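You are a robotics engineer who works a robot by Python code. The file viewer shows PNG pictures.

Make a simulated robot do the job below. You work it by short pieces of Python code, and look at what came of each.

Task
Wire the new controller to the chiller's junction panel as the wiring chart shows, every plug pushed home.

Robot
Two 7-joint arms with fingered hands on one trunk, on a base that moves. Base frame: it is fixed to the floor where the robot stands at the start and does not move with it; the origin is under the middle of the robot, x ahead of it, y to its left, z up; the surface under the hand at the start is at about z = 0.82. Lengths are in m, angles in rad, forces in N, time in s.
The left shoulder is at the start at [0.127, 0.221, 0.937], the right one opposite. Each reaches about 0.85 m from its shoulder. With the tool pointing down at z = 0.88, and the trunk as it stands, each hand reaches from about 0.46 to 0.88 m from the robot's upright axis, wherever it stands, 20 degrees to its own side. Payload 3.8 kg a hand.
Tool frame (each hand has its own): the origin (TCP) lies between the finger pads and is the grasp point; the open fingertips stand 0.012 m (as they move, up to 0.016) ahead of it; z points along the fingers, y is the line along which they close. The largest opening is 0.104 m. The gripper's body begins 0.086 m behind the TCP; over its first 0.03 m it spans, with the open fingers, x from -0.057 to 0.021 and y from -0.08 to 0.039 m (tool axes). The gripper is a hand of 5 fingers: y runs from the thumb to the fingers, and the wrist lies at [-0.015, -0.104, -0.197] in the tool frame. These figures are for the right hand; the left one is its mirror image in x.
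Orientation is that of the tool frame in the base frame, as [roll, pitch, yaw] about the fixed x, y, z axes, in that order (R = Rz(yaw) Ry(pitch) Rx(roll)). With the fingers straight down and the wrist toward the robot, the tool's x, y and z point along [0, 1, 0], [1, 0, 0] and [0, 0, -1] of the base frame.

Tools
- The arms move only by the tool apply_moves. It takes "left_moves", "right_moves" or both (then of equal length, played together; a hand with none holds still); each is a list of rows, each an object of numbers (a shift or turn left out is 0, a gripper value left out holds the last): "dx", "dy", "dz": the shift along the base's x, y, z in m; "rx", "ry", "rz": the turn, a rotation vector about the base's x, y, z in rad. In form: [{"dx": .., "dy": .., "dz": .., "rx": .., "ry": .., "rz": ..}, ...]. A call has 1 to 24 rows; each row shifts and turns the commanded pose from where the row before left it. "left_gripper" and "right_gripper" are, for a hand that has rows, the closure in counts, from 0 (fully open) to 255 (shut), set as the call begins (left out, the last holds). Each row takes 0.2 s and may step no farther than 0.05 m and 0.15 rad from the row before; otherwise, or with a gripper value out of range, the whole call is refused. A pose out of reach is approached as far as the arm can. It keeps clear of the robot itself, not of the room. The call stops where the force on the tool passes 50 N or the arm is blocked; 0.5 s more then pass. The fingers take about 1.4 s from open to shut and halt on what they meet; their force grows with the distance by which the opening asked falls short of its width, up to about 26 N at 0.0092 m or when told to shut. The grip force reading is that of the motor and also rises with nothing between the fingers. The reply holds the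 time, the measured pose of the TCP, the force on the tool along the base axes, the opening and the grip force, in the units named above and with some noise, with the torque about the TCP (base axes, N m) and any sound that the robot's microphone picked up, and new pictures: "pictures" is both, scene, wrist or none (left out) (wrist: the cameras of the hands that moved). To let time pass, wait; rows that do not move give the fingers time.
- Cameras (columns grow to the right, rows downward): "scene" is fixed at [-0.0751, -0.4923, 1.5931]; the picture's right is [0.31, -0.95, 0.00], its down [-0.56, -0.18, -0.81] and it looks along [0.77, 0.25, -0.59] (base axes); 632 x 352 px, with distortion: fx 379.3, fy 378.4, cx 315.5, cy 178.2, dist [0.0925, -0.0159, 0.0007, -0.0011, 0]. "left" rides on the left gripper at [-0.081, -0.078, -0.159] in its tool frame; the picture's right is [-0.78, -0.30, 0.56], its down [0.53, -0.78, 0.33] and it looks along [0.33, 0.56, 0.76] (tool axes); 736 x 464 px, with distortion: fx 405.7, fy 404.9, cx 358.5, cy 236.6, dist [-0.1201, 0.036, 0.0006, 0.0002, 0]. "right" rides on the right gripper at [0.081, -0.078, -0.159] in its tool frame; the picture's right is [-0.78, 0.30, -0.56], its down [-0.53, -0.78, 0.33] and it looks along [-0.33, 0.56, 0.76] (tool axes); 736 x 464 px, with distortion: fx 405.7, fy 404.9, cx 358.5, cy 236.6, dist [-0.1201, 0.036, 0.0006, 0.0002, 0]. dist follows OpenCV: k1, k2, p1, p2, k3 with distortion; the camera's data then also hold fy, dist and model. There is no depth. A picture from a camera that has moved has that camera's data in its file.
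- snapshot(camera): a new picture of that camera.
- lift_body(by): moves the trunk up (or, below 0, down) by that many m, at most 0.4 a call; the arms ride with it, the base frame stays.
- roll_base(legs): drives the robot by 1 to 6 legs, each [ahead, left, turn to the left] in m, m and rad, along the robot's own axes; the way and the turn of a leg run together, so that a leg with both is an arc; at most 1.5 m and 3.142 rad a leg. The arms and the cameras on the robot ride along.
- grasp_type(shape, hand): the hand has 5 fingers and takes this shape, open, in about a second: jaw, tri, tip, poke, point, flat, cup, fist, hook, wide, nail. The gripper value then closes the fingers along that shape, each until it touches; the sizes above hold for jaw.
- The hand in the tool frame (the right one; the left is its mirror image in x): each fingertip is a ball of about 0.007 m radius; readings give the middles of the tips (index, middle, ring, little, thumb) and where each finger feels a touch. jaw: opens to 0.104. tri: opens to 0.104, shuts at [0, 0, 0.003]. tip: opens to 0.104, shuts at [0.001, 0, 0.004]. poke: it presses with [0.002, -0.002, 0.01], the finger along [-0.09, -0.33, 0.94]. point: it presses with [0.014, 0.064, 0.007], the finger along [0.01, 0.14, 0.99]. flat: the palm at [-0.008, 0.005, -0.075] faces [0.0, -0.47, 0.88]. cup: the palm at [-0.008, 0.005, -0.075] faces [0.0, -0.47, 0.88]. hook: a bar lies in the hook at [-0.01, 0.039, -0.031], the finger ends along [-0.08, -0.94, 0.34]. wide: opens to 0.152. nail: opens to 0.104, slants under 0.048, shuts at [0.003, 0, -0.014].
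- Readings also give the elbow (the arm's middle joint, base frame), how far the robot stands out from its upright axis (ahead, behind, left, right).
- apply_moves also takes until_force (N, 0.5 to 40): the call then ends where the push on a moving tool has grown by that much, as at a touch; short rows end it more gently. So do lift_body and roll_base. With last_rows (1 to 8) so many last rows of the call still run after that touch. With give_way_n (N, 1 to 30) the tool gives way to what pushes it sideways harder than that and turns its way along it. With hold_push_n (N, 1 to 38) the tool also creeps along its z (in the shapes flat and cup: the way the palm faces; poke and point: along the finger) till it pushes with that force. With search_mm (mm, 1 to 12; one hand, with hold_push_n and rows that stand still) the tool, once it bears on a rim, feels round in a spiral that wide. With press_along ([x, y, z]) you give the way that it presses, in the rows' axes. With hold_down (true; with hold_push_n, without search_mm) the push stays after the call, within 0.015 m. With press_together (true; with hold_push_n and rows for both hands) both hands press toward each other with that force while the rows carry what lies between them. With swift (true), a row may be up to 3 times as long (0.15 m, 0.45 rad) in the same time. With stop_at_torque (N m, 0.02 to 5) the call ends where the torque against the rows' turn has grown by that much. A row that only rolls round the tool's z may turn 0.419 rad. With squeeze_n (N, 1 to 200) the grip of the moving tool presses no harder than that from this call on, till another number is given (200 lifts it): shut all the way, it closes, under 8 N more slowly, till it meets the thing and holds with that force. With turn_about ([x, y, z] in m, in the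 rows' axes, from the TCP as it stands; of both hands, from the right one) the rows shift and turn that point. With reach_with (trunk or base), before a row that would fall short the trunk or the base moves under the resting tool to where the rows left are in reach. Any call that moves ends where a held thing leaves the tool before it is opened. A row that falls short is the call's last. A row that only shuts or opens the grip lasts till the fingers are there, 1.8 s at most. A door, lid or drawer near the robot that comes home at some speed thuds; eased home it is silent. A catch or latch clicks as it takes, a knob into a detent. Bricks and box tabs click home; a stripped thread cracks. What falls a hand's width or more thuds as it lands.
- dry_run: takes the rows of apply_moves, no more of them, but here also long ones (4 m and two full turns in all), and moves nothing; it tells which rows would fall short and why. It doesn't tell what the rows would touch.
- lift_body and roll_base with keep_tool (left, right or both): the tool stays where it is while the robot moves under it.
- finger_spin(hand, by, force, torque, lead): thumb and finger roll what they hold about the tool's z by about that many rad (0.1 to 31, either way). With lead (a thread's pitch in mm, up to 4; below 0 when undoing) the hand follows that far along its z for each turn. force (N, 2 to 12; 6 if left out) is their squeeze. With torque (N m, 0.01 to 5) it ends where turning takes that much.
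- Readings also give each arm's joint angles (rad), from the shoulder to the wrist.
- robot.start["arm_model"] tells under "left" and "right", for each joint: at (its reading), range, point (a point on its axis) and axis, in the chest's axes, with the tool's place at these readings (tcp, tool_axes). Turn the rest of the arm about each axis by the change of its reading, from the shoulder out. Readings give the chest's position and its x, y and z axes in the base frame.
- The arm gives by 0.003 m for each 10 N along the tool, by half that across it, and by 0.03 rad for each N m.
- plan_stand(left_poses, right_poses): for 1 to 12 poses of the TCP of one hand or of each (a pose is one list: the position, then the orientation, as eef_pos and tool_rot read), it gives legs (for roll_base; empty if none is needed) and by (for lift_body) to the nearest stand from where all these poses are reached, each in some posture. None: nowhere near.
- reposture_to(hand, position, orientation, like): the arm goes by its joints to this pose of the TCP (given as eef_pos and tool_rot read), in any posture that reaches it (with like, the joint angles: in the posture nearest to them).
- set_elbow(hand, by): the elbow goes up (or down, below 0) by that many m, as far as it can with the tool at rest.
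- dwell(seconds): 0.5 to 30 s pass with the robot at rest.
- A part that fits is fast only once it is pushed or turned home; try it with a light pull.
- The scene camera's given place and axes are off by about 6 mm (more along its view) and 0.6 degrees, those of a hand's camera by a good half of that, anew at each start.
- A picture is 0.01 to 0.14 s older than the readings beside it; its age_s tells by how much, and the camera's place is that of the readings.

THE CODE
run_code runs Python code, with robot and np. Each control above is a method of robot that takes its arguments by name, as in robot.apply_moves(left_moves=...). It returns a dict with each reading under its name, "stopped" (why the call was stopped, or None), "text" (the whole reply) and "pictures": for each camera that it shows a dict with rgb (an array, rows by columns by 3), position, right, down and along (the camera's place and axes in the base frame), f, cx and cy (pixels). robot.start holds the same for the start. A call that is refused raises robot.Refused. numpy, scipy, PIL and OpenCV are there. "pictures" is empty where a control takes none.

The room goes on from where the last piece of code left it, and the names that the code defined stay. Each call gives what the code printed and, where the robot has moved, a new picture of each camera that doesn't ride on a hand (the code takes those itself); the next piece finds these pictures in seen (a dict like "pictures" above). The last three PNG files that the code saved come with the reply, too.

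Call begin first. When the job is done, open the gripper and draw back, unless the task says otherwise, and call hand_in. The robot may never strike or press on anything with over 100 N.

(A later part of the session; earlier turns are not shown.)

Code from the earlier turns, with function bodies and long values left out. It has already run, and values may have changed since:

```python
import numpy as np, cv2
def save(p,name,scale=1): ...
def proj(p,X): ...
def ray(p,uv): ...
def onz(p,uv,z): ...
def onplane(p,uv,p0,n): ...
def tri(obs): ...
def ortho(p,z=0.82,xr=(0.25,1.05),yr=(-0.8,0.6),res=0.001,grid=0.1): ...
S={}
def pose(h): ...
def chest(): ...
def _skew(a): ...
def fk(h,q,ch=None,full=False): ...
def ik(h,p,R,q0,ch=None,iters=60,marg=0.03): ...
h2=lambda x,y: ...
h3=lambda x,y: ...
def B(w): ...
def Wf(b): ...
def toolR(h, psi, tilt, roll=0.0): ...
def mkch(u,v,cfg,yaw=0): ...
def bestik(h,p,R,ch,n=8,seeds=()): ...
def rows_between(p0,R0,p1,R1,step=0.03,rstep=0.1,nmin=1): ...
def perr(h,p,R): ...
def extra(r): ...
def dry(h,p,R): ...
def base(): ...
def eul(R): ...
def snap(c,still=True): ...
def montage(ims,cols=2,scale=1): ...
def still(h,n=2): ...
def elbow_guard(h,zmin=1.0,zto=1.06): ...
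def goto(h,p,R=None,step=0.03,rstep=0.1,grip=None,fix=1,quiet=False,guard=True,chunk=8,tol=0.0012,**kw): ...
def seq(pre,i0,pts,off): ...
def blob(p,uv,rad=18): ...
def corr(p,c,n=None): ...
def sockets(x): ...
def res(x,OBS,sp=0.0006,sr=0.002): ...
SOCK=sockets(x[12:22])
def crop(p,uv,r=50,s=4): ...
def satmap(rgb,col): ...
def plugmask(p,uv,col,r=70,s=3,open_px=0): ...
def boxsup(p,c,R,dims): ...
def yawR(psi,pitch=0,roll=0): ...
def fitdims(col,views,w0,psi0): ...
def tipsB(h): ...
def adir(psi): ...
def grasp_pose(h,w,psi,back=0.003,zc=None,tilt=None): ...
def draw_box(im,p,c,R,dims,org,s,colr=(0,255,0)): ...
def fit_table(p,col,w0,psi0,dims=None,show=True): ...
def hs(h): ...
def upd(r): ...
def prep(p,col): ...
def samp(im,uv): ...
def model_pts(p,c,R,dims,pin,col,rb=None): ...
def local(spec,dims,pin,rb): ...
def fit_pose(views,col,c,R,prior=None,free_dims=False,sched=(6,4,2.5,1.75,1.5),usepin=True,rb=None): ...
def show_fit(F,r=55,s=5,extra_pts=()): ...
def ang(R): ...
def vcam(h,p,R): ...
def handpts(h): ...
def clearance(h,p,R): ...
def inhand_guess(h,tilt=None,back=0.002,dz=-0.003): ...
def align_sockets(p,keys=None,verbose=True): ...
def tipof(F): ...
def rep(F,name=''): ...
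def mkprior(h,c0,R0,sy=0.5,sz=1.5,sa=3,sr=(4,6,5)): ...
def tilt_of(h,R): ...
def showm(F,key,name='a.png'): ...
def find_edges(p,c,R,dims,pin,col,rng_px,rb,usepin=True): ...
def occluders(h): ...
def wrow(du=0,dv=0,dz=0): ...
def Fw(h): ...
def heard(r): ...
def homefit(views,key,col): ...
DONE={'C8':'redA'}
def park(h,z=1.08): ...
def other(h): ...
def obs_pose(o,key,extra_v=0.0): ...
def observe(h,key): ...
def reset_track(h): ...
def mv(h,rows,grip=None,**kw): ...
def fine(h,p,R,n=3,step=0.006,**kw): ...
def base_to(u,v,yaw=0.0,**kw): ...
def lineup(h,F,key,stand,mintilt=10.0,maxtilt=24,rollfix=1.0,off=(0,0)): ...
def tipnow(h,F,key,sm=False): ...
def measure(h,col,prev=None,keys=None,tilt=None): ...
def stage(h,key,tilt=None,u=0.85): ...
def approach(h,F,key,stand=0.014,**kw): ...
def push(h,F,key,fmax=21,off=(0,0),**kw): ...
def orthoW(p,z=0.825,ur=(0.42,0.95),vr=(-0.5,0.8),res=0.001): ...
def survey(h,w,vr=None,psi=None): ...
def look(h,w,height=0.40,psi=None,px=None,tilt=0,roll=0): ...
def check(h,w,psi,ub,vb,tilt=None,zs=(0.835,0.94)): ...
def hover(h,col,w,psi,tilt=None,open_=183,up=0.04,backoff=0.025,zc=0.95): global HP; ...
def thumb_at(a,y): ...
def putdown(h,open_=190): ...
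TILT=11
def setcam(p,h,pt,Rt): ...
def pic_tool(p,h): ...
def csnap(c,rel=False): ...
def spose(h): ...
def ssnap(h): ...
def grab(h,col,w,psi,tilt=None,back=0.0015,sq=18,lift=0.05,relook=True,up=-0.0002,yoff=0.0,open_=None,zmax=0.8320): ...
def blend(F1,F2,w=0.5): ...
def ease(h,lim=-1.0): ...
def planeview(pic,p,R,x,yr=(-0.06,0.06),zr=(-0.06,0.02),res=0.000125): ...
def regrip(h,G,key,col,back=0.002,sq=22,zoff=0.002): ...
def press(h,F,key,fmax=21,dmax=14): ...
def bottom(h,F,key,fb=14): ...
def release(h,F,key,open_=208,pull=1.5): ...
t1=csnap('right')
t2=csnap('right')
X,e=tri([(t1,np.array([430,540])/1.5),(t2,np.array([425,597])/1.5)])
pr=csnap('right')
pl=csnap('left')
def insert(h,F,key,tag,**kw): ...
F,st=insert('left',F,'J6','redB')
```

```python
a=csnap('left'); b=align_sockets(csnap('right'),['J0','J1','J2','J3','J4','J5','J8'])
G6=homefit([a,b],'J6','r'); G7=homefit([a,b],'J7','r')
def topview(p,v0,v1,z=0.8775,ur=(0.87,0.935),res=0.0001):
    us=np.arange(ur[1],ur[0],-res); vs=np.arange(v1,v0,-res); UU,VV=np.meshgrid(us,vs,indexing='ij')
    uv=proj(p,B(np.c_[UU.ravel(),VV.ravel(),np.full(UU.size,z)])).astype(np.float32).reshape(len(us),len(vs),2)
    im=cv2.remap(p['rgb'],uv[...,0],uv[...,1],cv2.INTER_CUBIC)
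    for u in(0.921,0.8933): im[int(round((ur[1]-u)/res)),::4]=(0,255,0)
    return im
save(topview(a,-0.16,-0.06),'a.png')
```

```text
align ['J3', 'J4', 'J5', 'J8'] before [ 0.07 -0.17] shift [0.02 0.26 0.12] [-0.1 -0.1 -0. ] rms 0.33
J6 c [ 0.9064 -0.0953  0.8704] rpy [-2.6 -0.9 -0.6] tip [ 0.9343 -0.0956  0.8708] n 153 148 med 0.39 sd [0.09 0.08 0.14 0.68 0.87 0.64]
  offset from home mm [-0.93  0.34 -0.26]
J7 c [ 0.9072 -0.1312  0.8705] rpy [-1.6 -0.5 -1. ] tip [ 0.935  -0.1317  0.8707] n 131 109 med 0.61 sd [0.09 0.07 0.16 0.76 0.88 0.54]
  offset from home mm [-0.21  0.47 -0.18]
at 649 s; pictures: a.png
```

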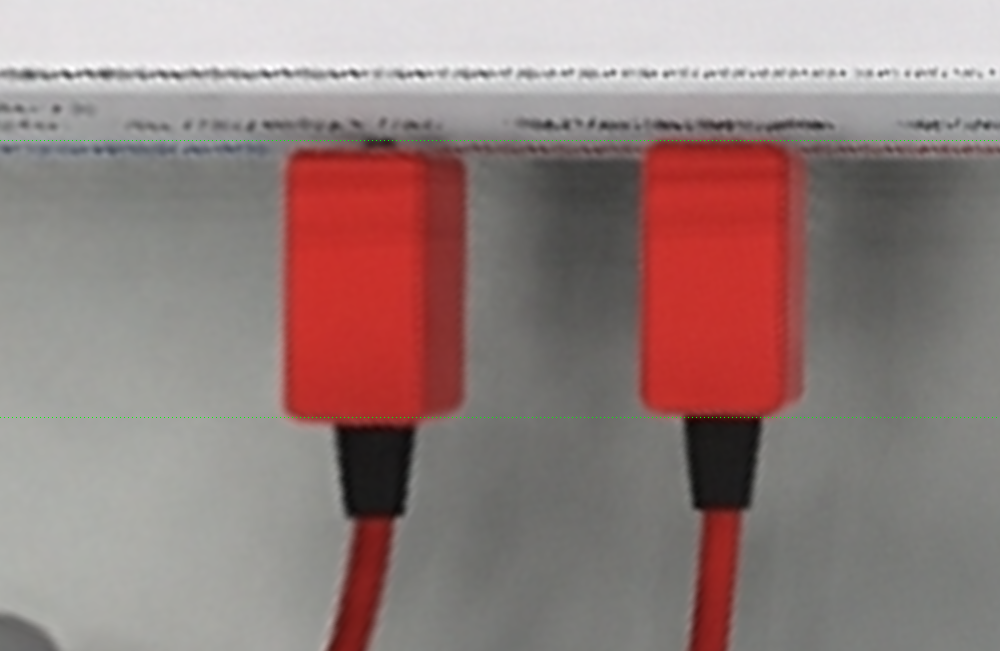

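```python
def seat(h,key,col,G,fb=15):
    mv(h,[{}],208); still(h); reset_track(h)
    F=regrip(h,G,key,col,back=0.0025)
    if F is None: return None
    for i in range(9):
        f=Fw(h)
        if f[0]<-fb: break
        lat=np.clip(f[1:]*0.2,-0.6,0.6)*1e-3*(np.abs(f[1:])>1.5)
        r=mv(h,[wrow(0.0015,*lat)]+[{}]*3); print('  ',tipnow(h,F,key).round(1),Fw(h).round(1),heard(r))
    return release(h,F,key,pull=-0.5)
G=seat('left','J6','r',G6)
a,b=G['views']; G7=homefit([a,b],'J7','r'); save(topview(a,-0.16,-0.06),'a.png')
```

```text
gap 0.0172 Fg 0.1 tips [-0.0089  0.0164  0.0033] [ 0.0004 -0.0184  0.0024] touch None F [0.3 0.7 0.1] tcp [ 0.904  -0.0936  0.8761]
gap 0.0078 Fg 21.8 tips [-0.0077  0.0122  0.0036] [-0.0006 -0.0124  0.002 ] touch [[-0.0087, 0.0082, 0.0043], [0.0094, 0.0081, 0.0048], None, None, [0.0002, -0.0066, 0.0034]] F [ 0.7  0.4 -0.2] tcp [ 0.9021 -0.0955  0.8769]
   [14.  -0.5  0.8] [-2.9  0.2  0.1] 
   [14.3 -0.3  0.7] [-4.7  0.5  0. ] 
   [16.4  0.8  1.1] [-7.2  0.8  0.3] 
   [16.8  1.2  1.3] [-10.    1.5  -0. ] 
   [17.3  1.9  1. ] [-13.7   2.1  -0.2] 
   [17.5  2.1  0.9] [-16.8   0.9  -0. ] 
  bottom [17.5  2.1  0.9] [-16.8   0.9  -0. ] 0
  pull [1.8 0.8 1.1] [14.4  0.9 -0.2] 
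gap 0.0187 Fg 0.1 tips [-0.0094  0.0155  0.0037] [-0.0004 -0.0176  0.0029] touch None F [-0.1 -0.4 -0.2] tcp [ 0.905  -0.0954  0.8776]
 
J6 c [ 0.907  -0.0961  0.8707] rpy [-1.7 -0.5  0.1] tip [ 0.9348 -0.096   0.8709] n 153 147 med 0.41 sd [0.1  0.08 0.14 0.68 0.91 0.63]
  offset from home mm [-0.4  -0.46  0.08]
J7 c [ 0.9069 -0.1316  0.8706] rpy [-2.  -1.6 -1.4] tip [ 0.9347 -0.1323  0.8714] n 150 129 med 0.65 sd [0.09 0.06 0.16 0.68 0.9  0.52]
  offset from home mm [-0.48  0.05 -0.04]
at 674 s; pictures: scene, b.png, a.png
```

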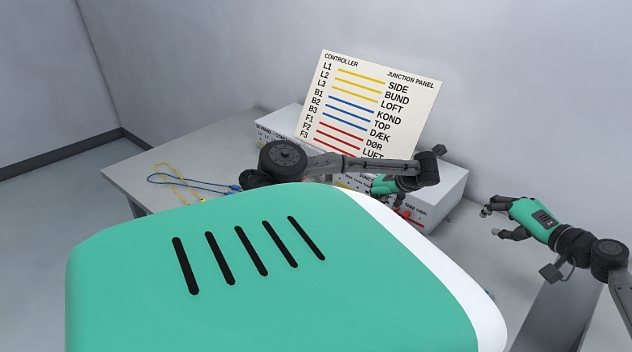

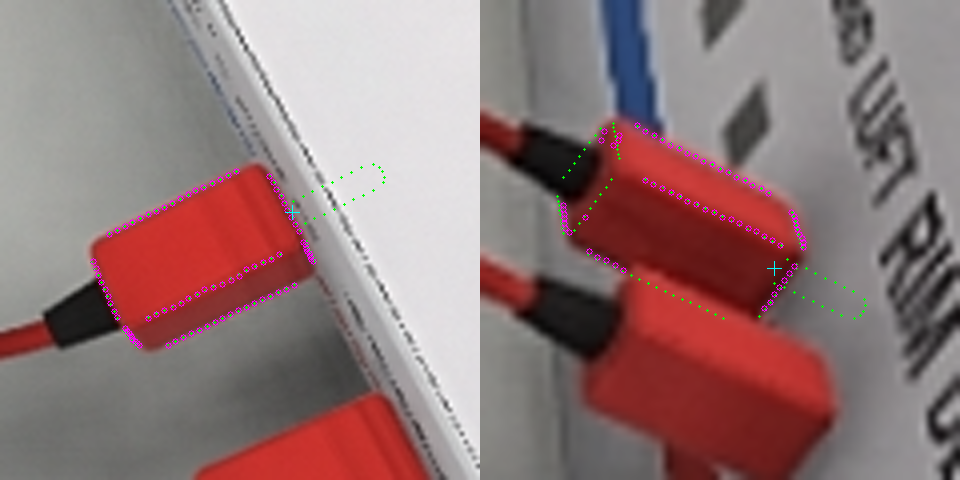

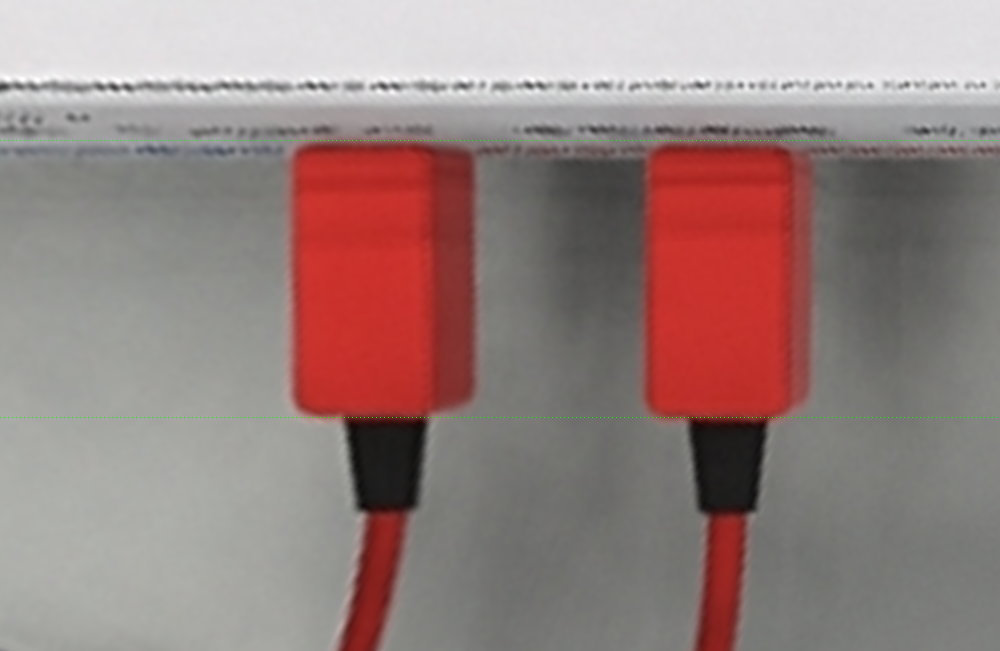

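```python
def bottom(h,F,key,fb=14):
    f0=-Fw(h)[0]; tgt=min(22,max(fb,f0+4.5))
    for i in range(6):
        if Fw(h)[0]<-tgt: break
        r=mv(h,[wrow(0.0012)]+[{}]*3)
    print('  bottom',tipnow(h,F,key).round(1),Fw(h).round(1),i)
park('right',1.1); park('left')
base_to(0.15,0.0)
pS=look('left',(0.70,0.08),0.36,roll=-12); save(pS,'a.png',2); save(orthoW(pS,vr=(-0.25,0.35),res=0.0005),'b.png')
```

```text
base [ 0.152  0.002 -0.016] None []
left at [0.6556 0.1739 1.0116] err mm [-0.4 -3.2  1.7] rot [ 0.     0.003 -0.002] F [0.4, 0.4, 0.6] q [ 2.13  0.99 -1.75  1.97  1.46 -1.39  1.01] elb [0.39 0.44 1.2 ] []
at 689 s; pictures: scene, a.png, b.png
```

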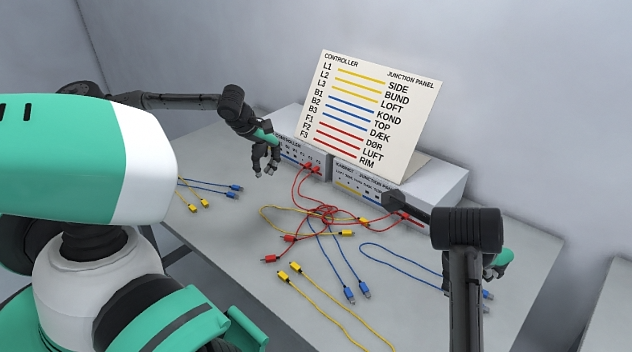

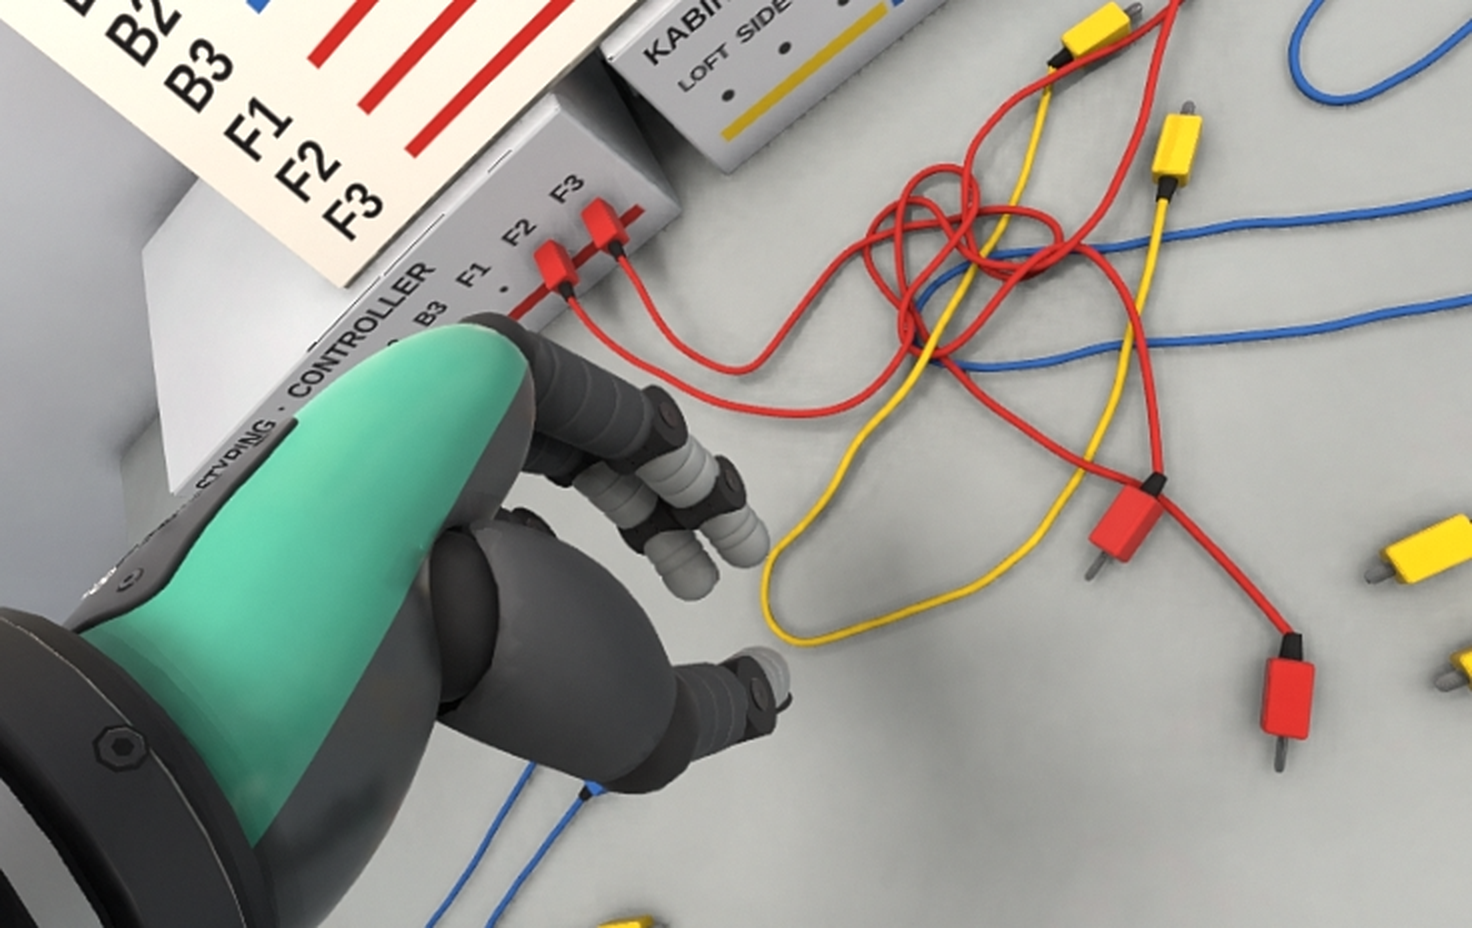

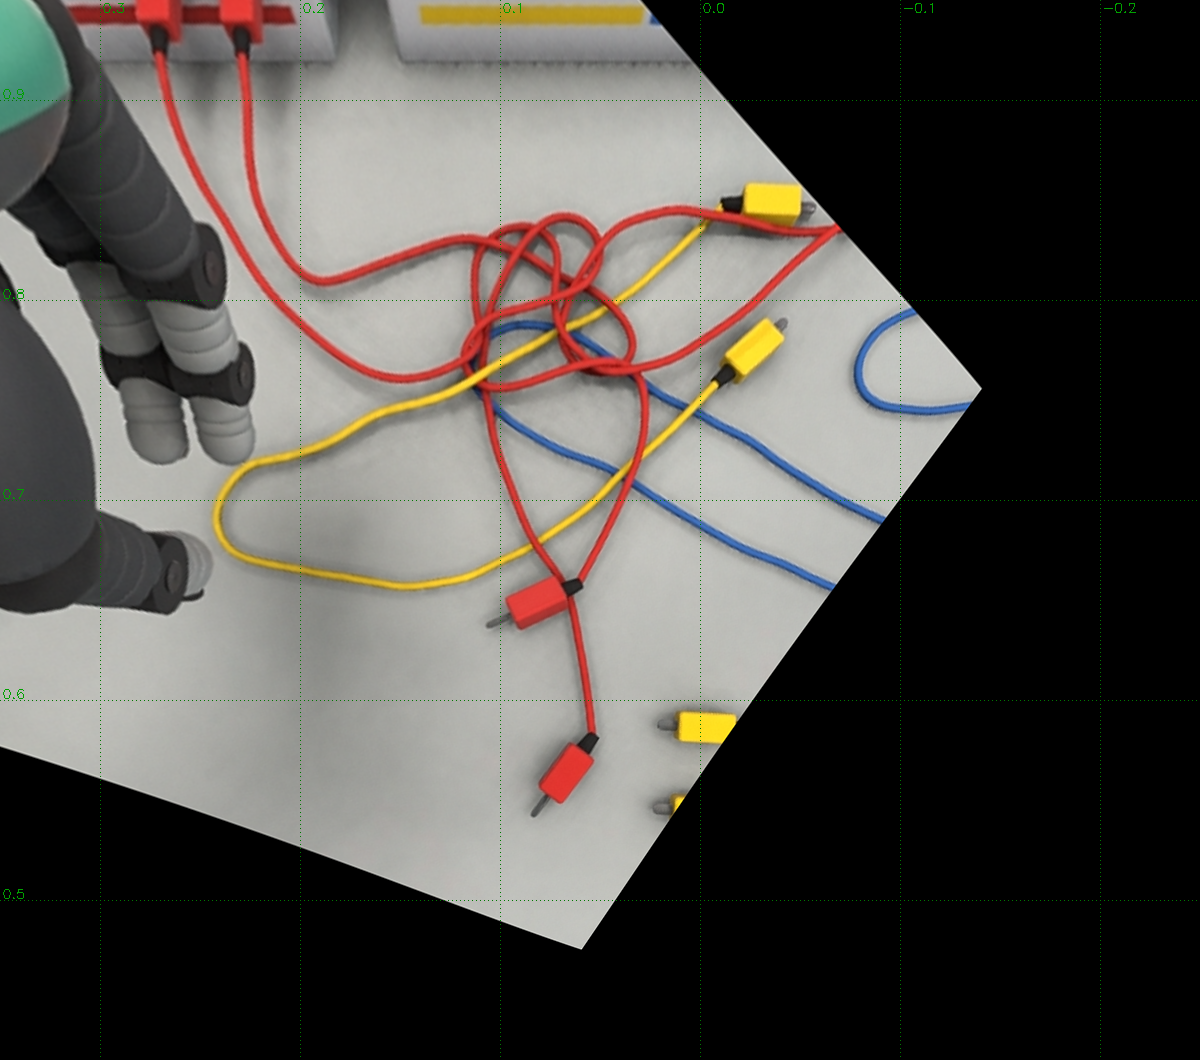

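```python
wY1,psY1,_=fit_table(pS,'y',(0.848,-0.036),-90); wY2,psY2,_=fit_table(pS,'y',(0.775,-0.028),-45)
wP1,psP1,_=fit_table(pS,'r',(0.648,0.082),110); wP2,psP2,_=fit_table(pS,'r',(0.563,0.067),140)
park('left'); base_to(0.21,-0.15)
pg,Rg=grasp_pose('left',wY1,psY1); print(clearance('left',pg,Rg)[1].round(3))
w,psi=hover('left','y',wY1,psY1,backoff=0.03,up=0.055); save(HP,'b.png',2)
```

```text
plug y [ 0.8463 -0.0343  0.8277] psi -91.0 rms 1.83
plug y [ 0.7735 -0.0246  0.8277] psi -48.9 rms 0.36
plug r [0.642  0.0769 0.8277] psi 92.7 rms 50.29
plug r [0.5642 0.0674 0.8277] psi 142.3 rms 0.41
left at [0.5726 0.3784 1.0814] err mm [-0.1  3.1 -1.4] rot [ 0.005 -0.005 -0.001] F [0.6, 0.2, 0.0] q [ 2.25  1.72 -1.54  2.17  1.53 -1.48  0.47] elb [0.21 0.51 1.12] []
base [ 0.212 -0.151 -0.019] None []
[0.043 0.043 0.086 0.02  0.026 0.099 0.044 0.044 0.085 0.138 0.152]
left at [ 0.8478 -0.0014  0.8884] err mm [-0.9 -0.2 -0.8] rot [ 0.006 -0.002  0.003] F [0.0, 0.4, -0.4] q [ 1.78  0.83 -1.77  1.61  1.18 -0.84  1.02] elb [0.49 0.26 1.13] []
plug y [ 0.8458 -0.0336  0.8277] psi -93.3 rms 1.00
at 697 s; pictures: scene, a.png, b.png
```

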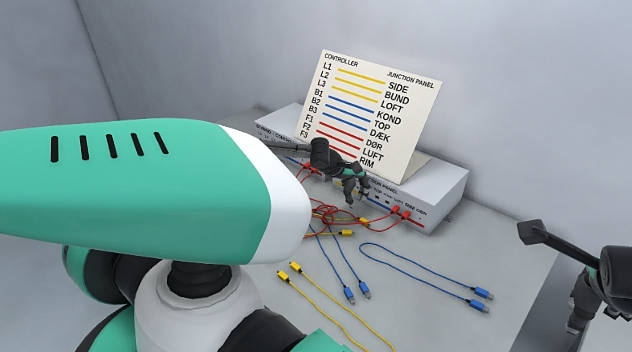

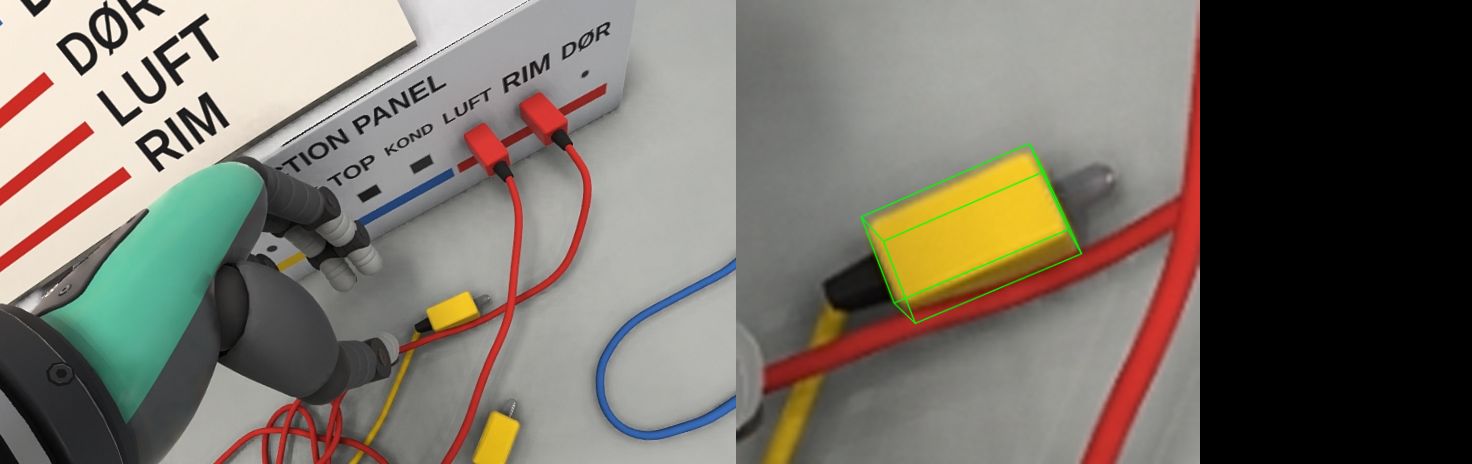

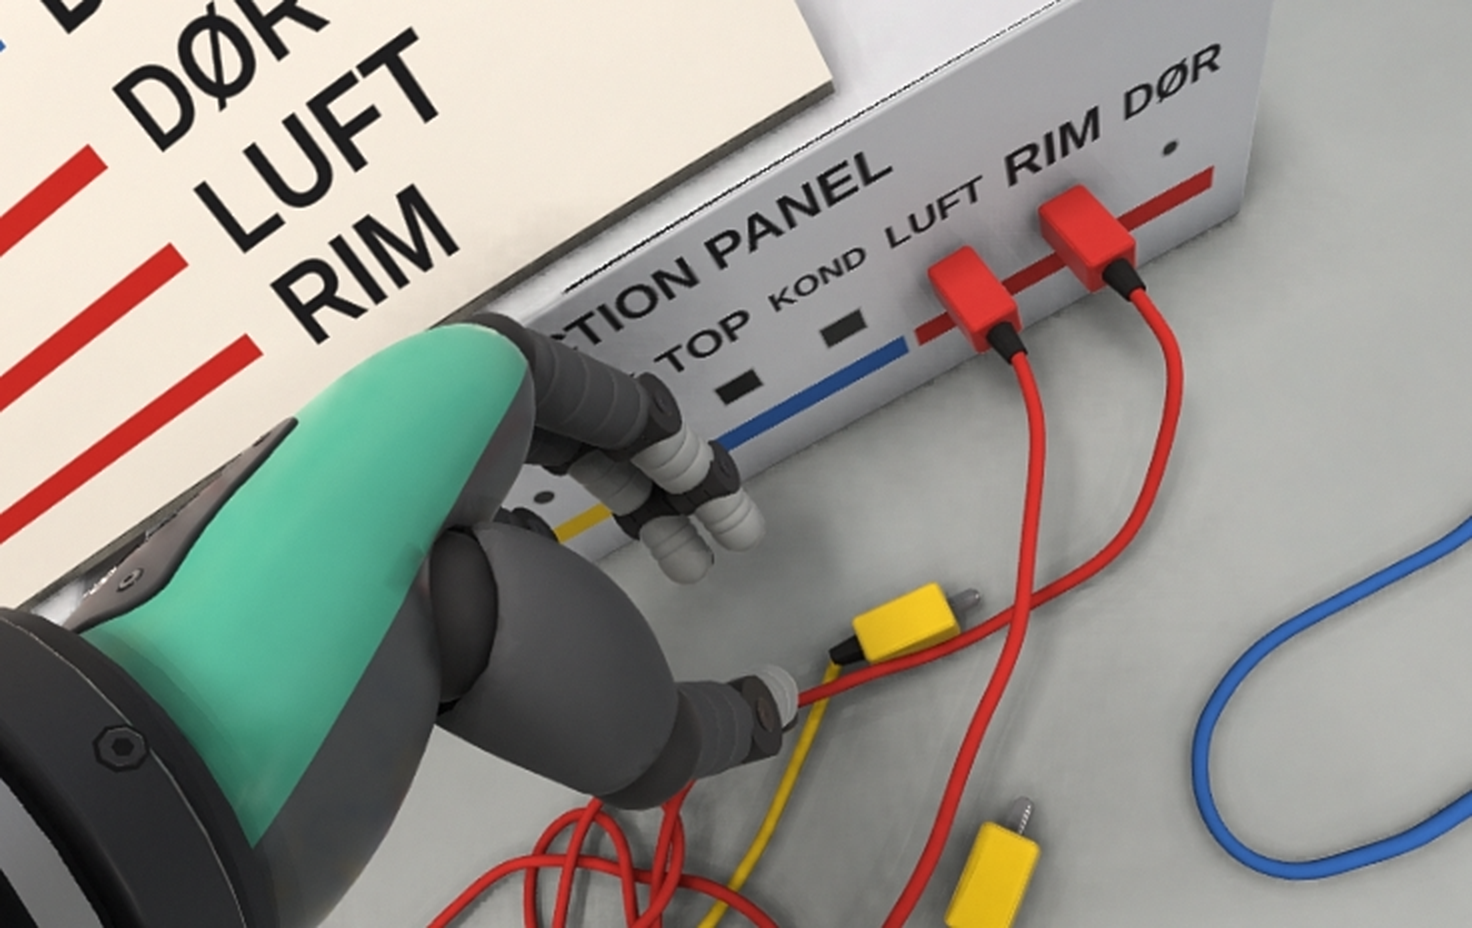

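```python
ok=grab('left','y',w,psi,open_=196,sq=20,lift=0.02,zmax=0.8335); save(csnap('left'),'b.png',2)
```

```text
relook [ 0.3  1.1 -0. ] psi -92.5 57 34
touchdown True tips z [0.8333 0.8295 0.8323] [None, [0.0125, 0.016, 0.0115], None, None, None]
 
gap 0.0076 Fg 19.7 tips [-0.0089  0.0119  0.0043] [ 0.0007 -0.0109  0.0028] touch [[-0.0088, 0.0083, 0.0039], [0.0088, 0.0083, 0.0039], None, None, [0.0016, -0.0077, 0.0035]] F [ 0.1  0.4 -0.2] tcp [ 0.8457 -0.0318  0.8553]
at 706 s; pictures: scene, a.png, b.png
```

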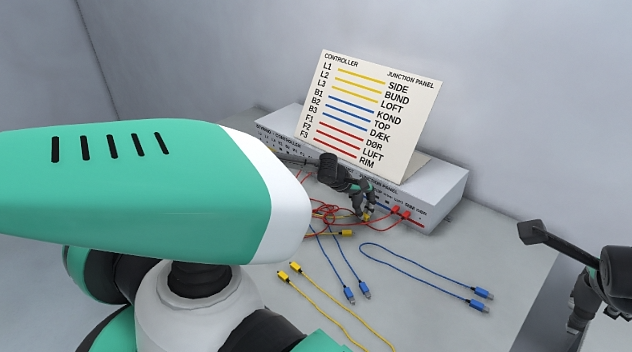

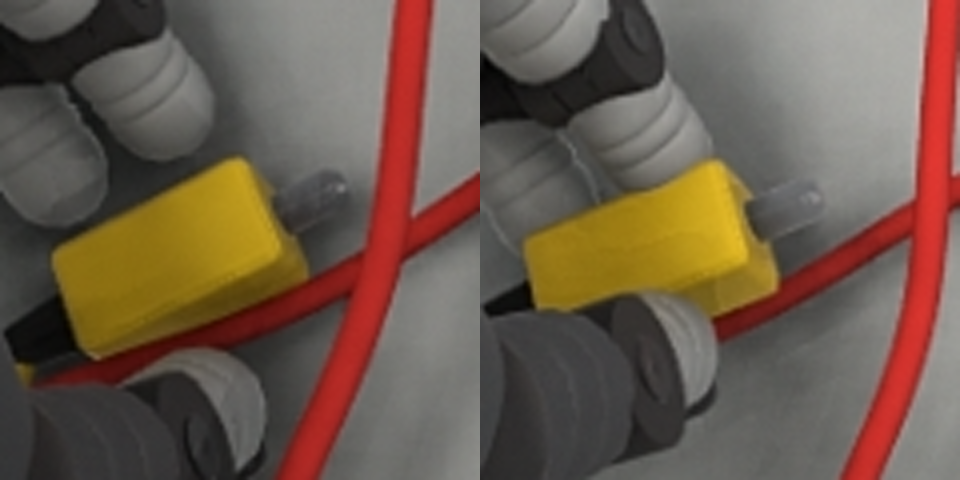

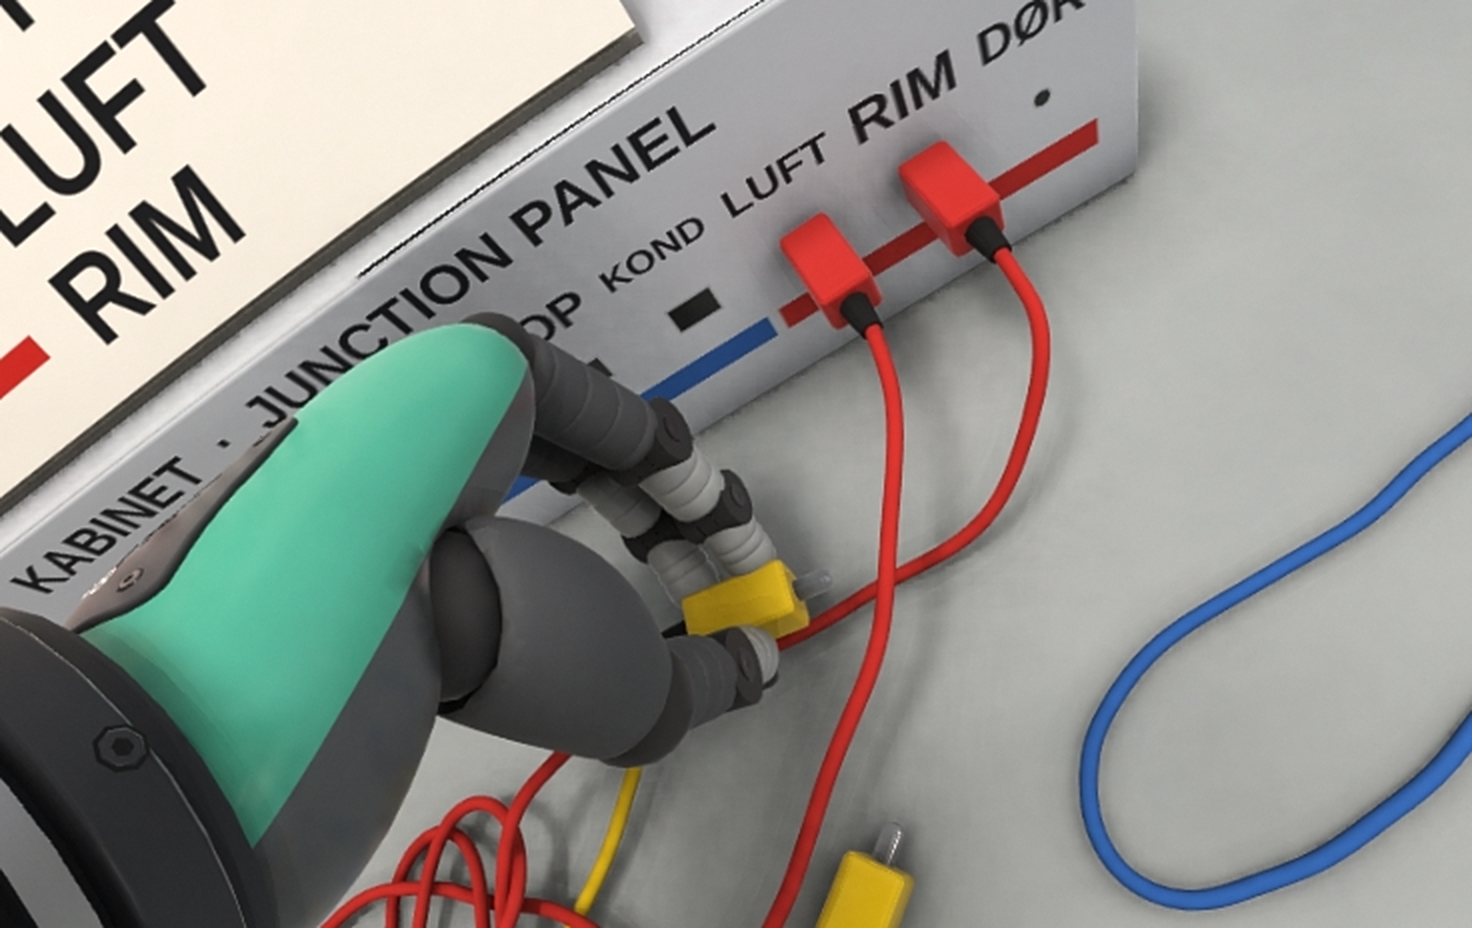

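```python
def stage(h,key,tilt=None,u=0.85,zpre=0.905,upre=None):
    v=Wf(SOCK[key])[1]; R=toolR(h,0,TILT if tilt is None else tilt)
    r=goto(h,B([u-0.015 if upre is None else upre,v,zpre]),R,step=0.02,rstep=0.08,quiet=True,fix=0)
    observe(h,key); reset_track(h)
    fine(h,B([u,v,0.877]),R,n=4,step=0.009); hs(h); print('  q',np.round(S[h+'_joint angles'],2),'elbow',Wf(S[h+'_elbow']))
goto('left',B([0.852,0.03,0.878]),toolR('left',-70,TILT),step=0.012,rstep=0.06,fix=0,quiet=True); hs('left')
pm=csnap('left')
stage('left','J0',u=0.857,zpre=0.887,upre=0.853)
F=measure('left','y'); showm(F,'J0'); save(montage(F['views']+[pm]),'b.png')
```

```text
gap 0.0076 Fg 19.8 tips [-0.0089  0.0119  0.0043] [ 0.0007 -0.0109  0.0028] touch [[-0.0091, 0.0077, 0.0034], [0.0088, 0.0092, 0.0041], None, None, [0.0006, -0.0072, 0.0026]] F [-0.7  1.4 -0.5] tcp [0.8521 0.0318 0.8757]
right at [ 0.8845 -0.1271  0.9907] err mm [-2.1 -0.8  0.9] rot [-0.001 -0.003 -0.001] F [-0.4, -0.3, 0.2] q [ 1.42  0.44 -1.2   1.06  2.43 -0.72 -1.32] elb [ 0.53 -0.48  1.05] []
gap 0.0076 Fg 19.9 tips [-0.0089  0.0119  0.0043] [ 0.0007 -0.0109  0.0028] touch [[-0.0094, 0.0088, 0.0042], [0.0092, 0.0091, 0.0043], None, None, [0.0013, -0.0069, 0.0033]] F [0.6 0.  0. ] tcp [0.8561 0.1192 0.8772]
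  q [ 1.71  0.58 -1.72  1.25  1.   -1.7   2.33] elbow [0.5349 0.1982 1.1179]
align ['J0', 'J1', 'J2', 'J3', 'J4', 'J5'] before [ 0.36 -1.49] shift [0.08 1.06 0.66] [-0.  -0.4  0.4] rms 0.27
 c [0.8584 0.12   0.8723] rpy [ 1.7 -0.9 -4.8] tip [0.8817 0.1181 0.8726] n 103 77 med 0.60 sd [0.12 0.13 0.25 1.2  1.11 0.69]
  in tool [-1.1 -0.1  5.9] tilt 11.1 nres 6
at 719 s; pictures: scene, a.png, b.png
```

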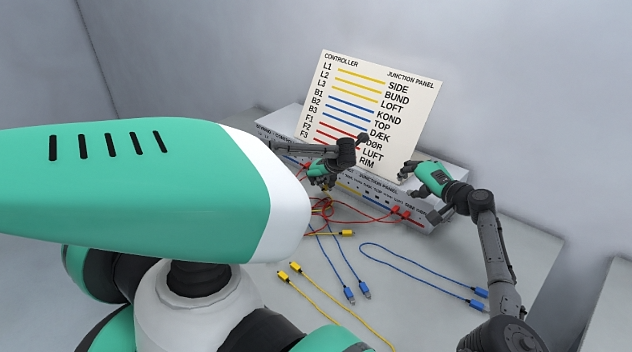

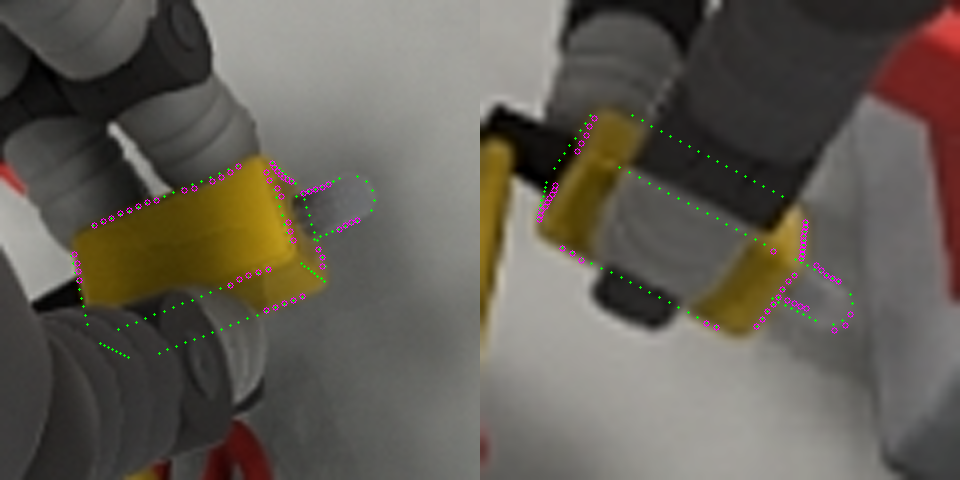

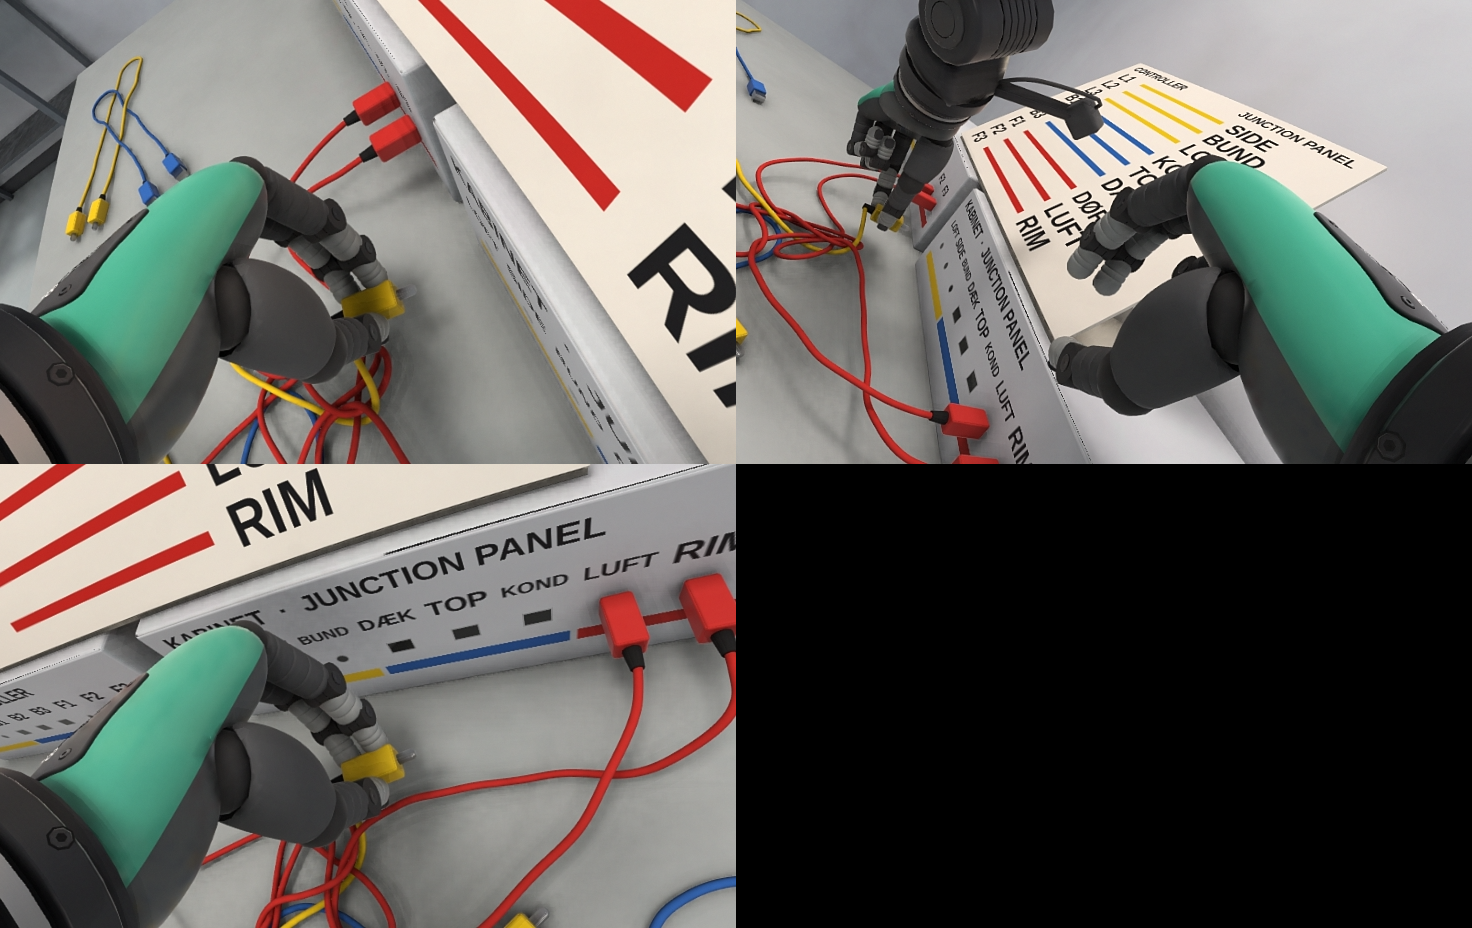

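```python
F,st=insert('left',F,'J0','yelB')
```

```text
align ['J0', 'J1', 'J2', 'J3', 'J4'] before [ 0.68 -2.14] shift [0.02 1.38 1.19] [ 0.2 -0.7  0.3] rms 0.43
 c [0.8797 0.1197 0.8708] rpy [0.8 2.5 1. ] tip [0.903  0.1201 0.8698] n 92 72 med 0.61 sd [0.1  0.11 0.21 1.45 0.95 0.68]
  in tool [-1.1 -0.3  5.3] tilt 10.1 nres 11
  tip-socket mm [-18.2  -0.4  -0.9]
  tip change in tool [0.2 0.1 0.5]
  cmd 1 [ 1.4  1.2 -1.2] [ 0.1 -0.6 -0.4]  
  cmd 3 [ 3.  -0.1 -0.1] [-2.6 -0.9  0. ]  
  cmd 5 [ 3.1  1.  -0.8] [-4.3 -0.3  0.2]  
  cmd 7 [ 5.2  1.8 -0.3] [-6.4 -0.4  0. ]  
  cmd 9 [5.  1.  0.1] [-9.3 -0.3  0.1]  
  cmd 11 [7.1 0.7 1. ] [-10.6  -0.9   0.1]  
  cmd 13 [10.6 -0.8  0. ] [-9.3 -2.   0.5] snap 
  cmd 14 [10.6  0.2  0.2] [-9.7 -2.4  0.1]  
home
  bottom [11.6  0.2  0.3] [-15.3  -1.5   1.2] 3
  pull [ 4.8 -2.4  1.2] [10.1  0.5  0.2] 
gap 0.02 Fg 0.0 tips [-0.0092  0.017   0.0042] [-0.0005 -0.0182  0.0029] touch None F [-0.  -0.1 -0.2] tcp [0.9047 0.1204 0.8762]
 
J0 c [0.9076 0.1184 0.8718] rpy [-0.7 -0.2  0.3] tip [0.931  0.1186 0.8718] n 147 117 med 0.41 sd [0.1  0.08 0.15 0.65 1.03 0.65]
  offset from home mm [ 0.23 -2.08  1.11]
at 747 s; pictures: scene, a.png, b.png
```

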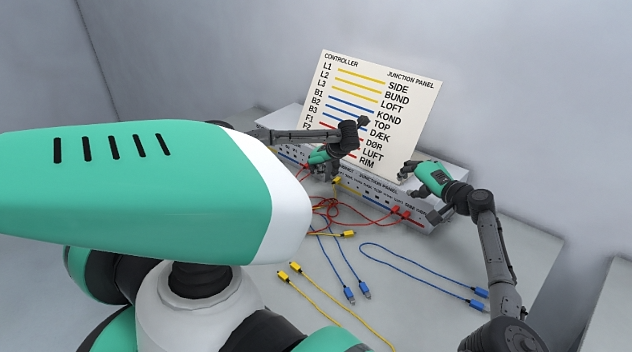

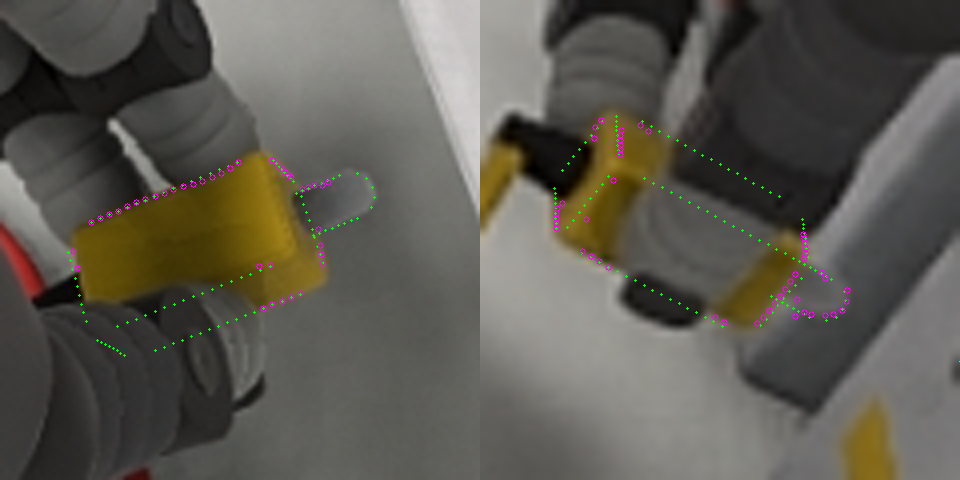

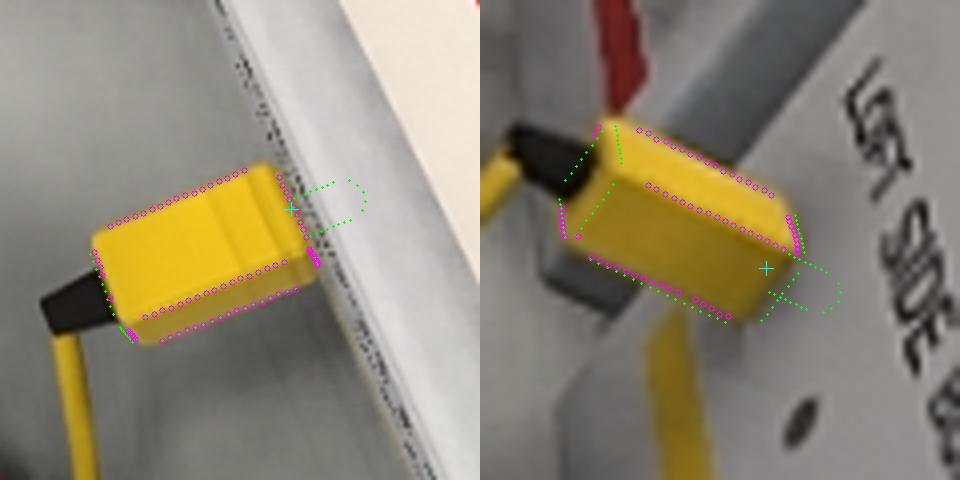

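```python
release.__defaults__=(208,0.3)
park('right',1.1)
goto('left',B([0.82,0.13,0.97]),quiet=True,fix=0)
pS=look('left',(0.70,0.08),0.36,roll=-12); save(orthoW(pS,vr=(-0.25,0.35),res=0.0006),'b.png'); save(crop(pS,proj(pS,B([0.79,0.07,0.83]))[0],110,4),'a.png')
```

```text
at 757 s; pictures: scene, b.png, a.png
```

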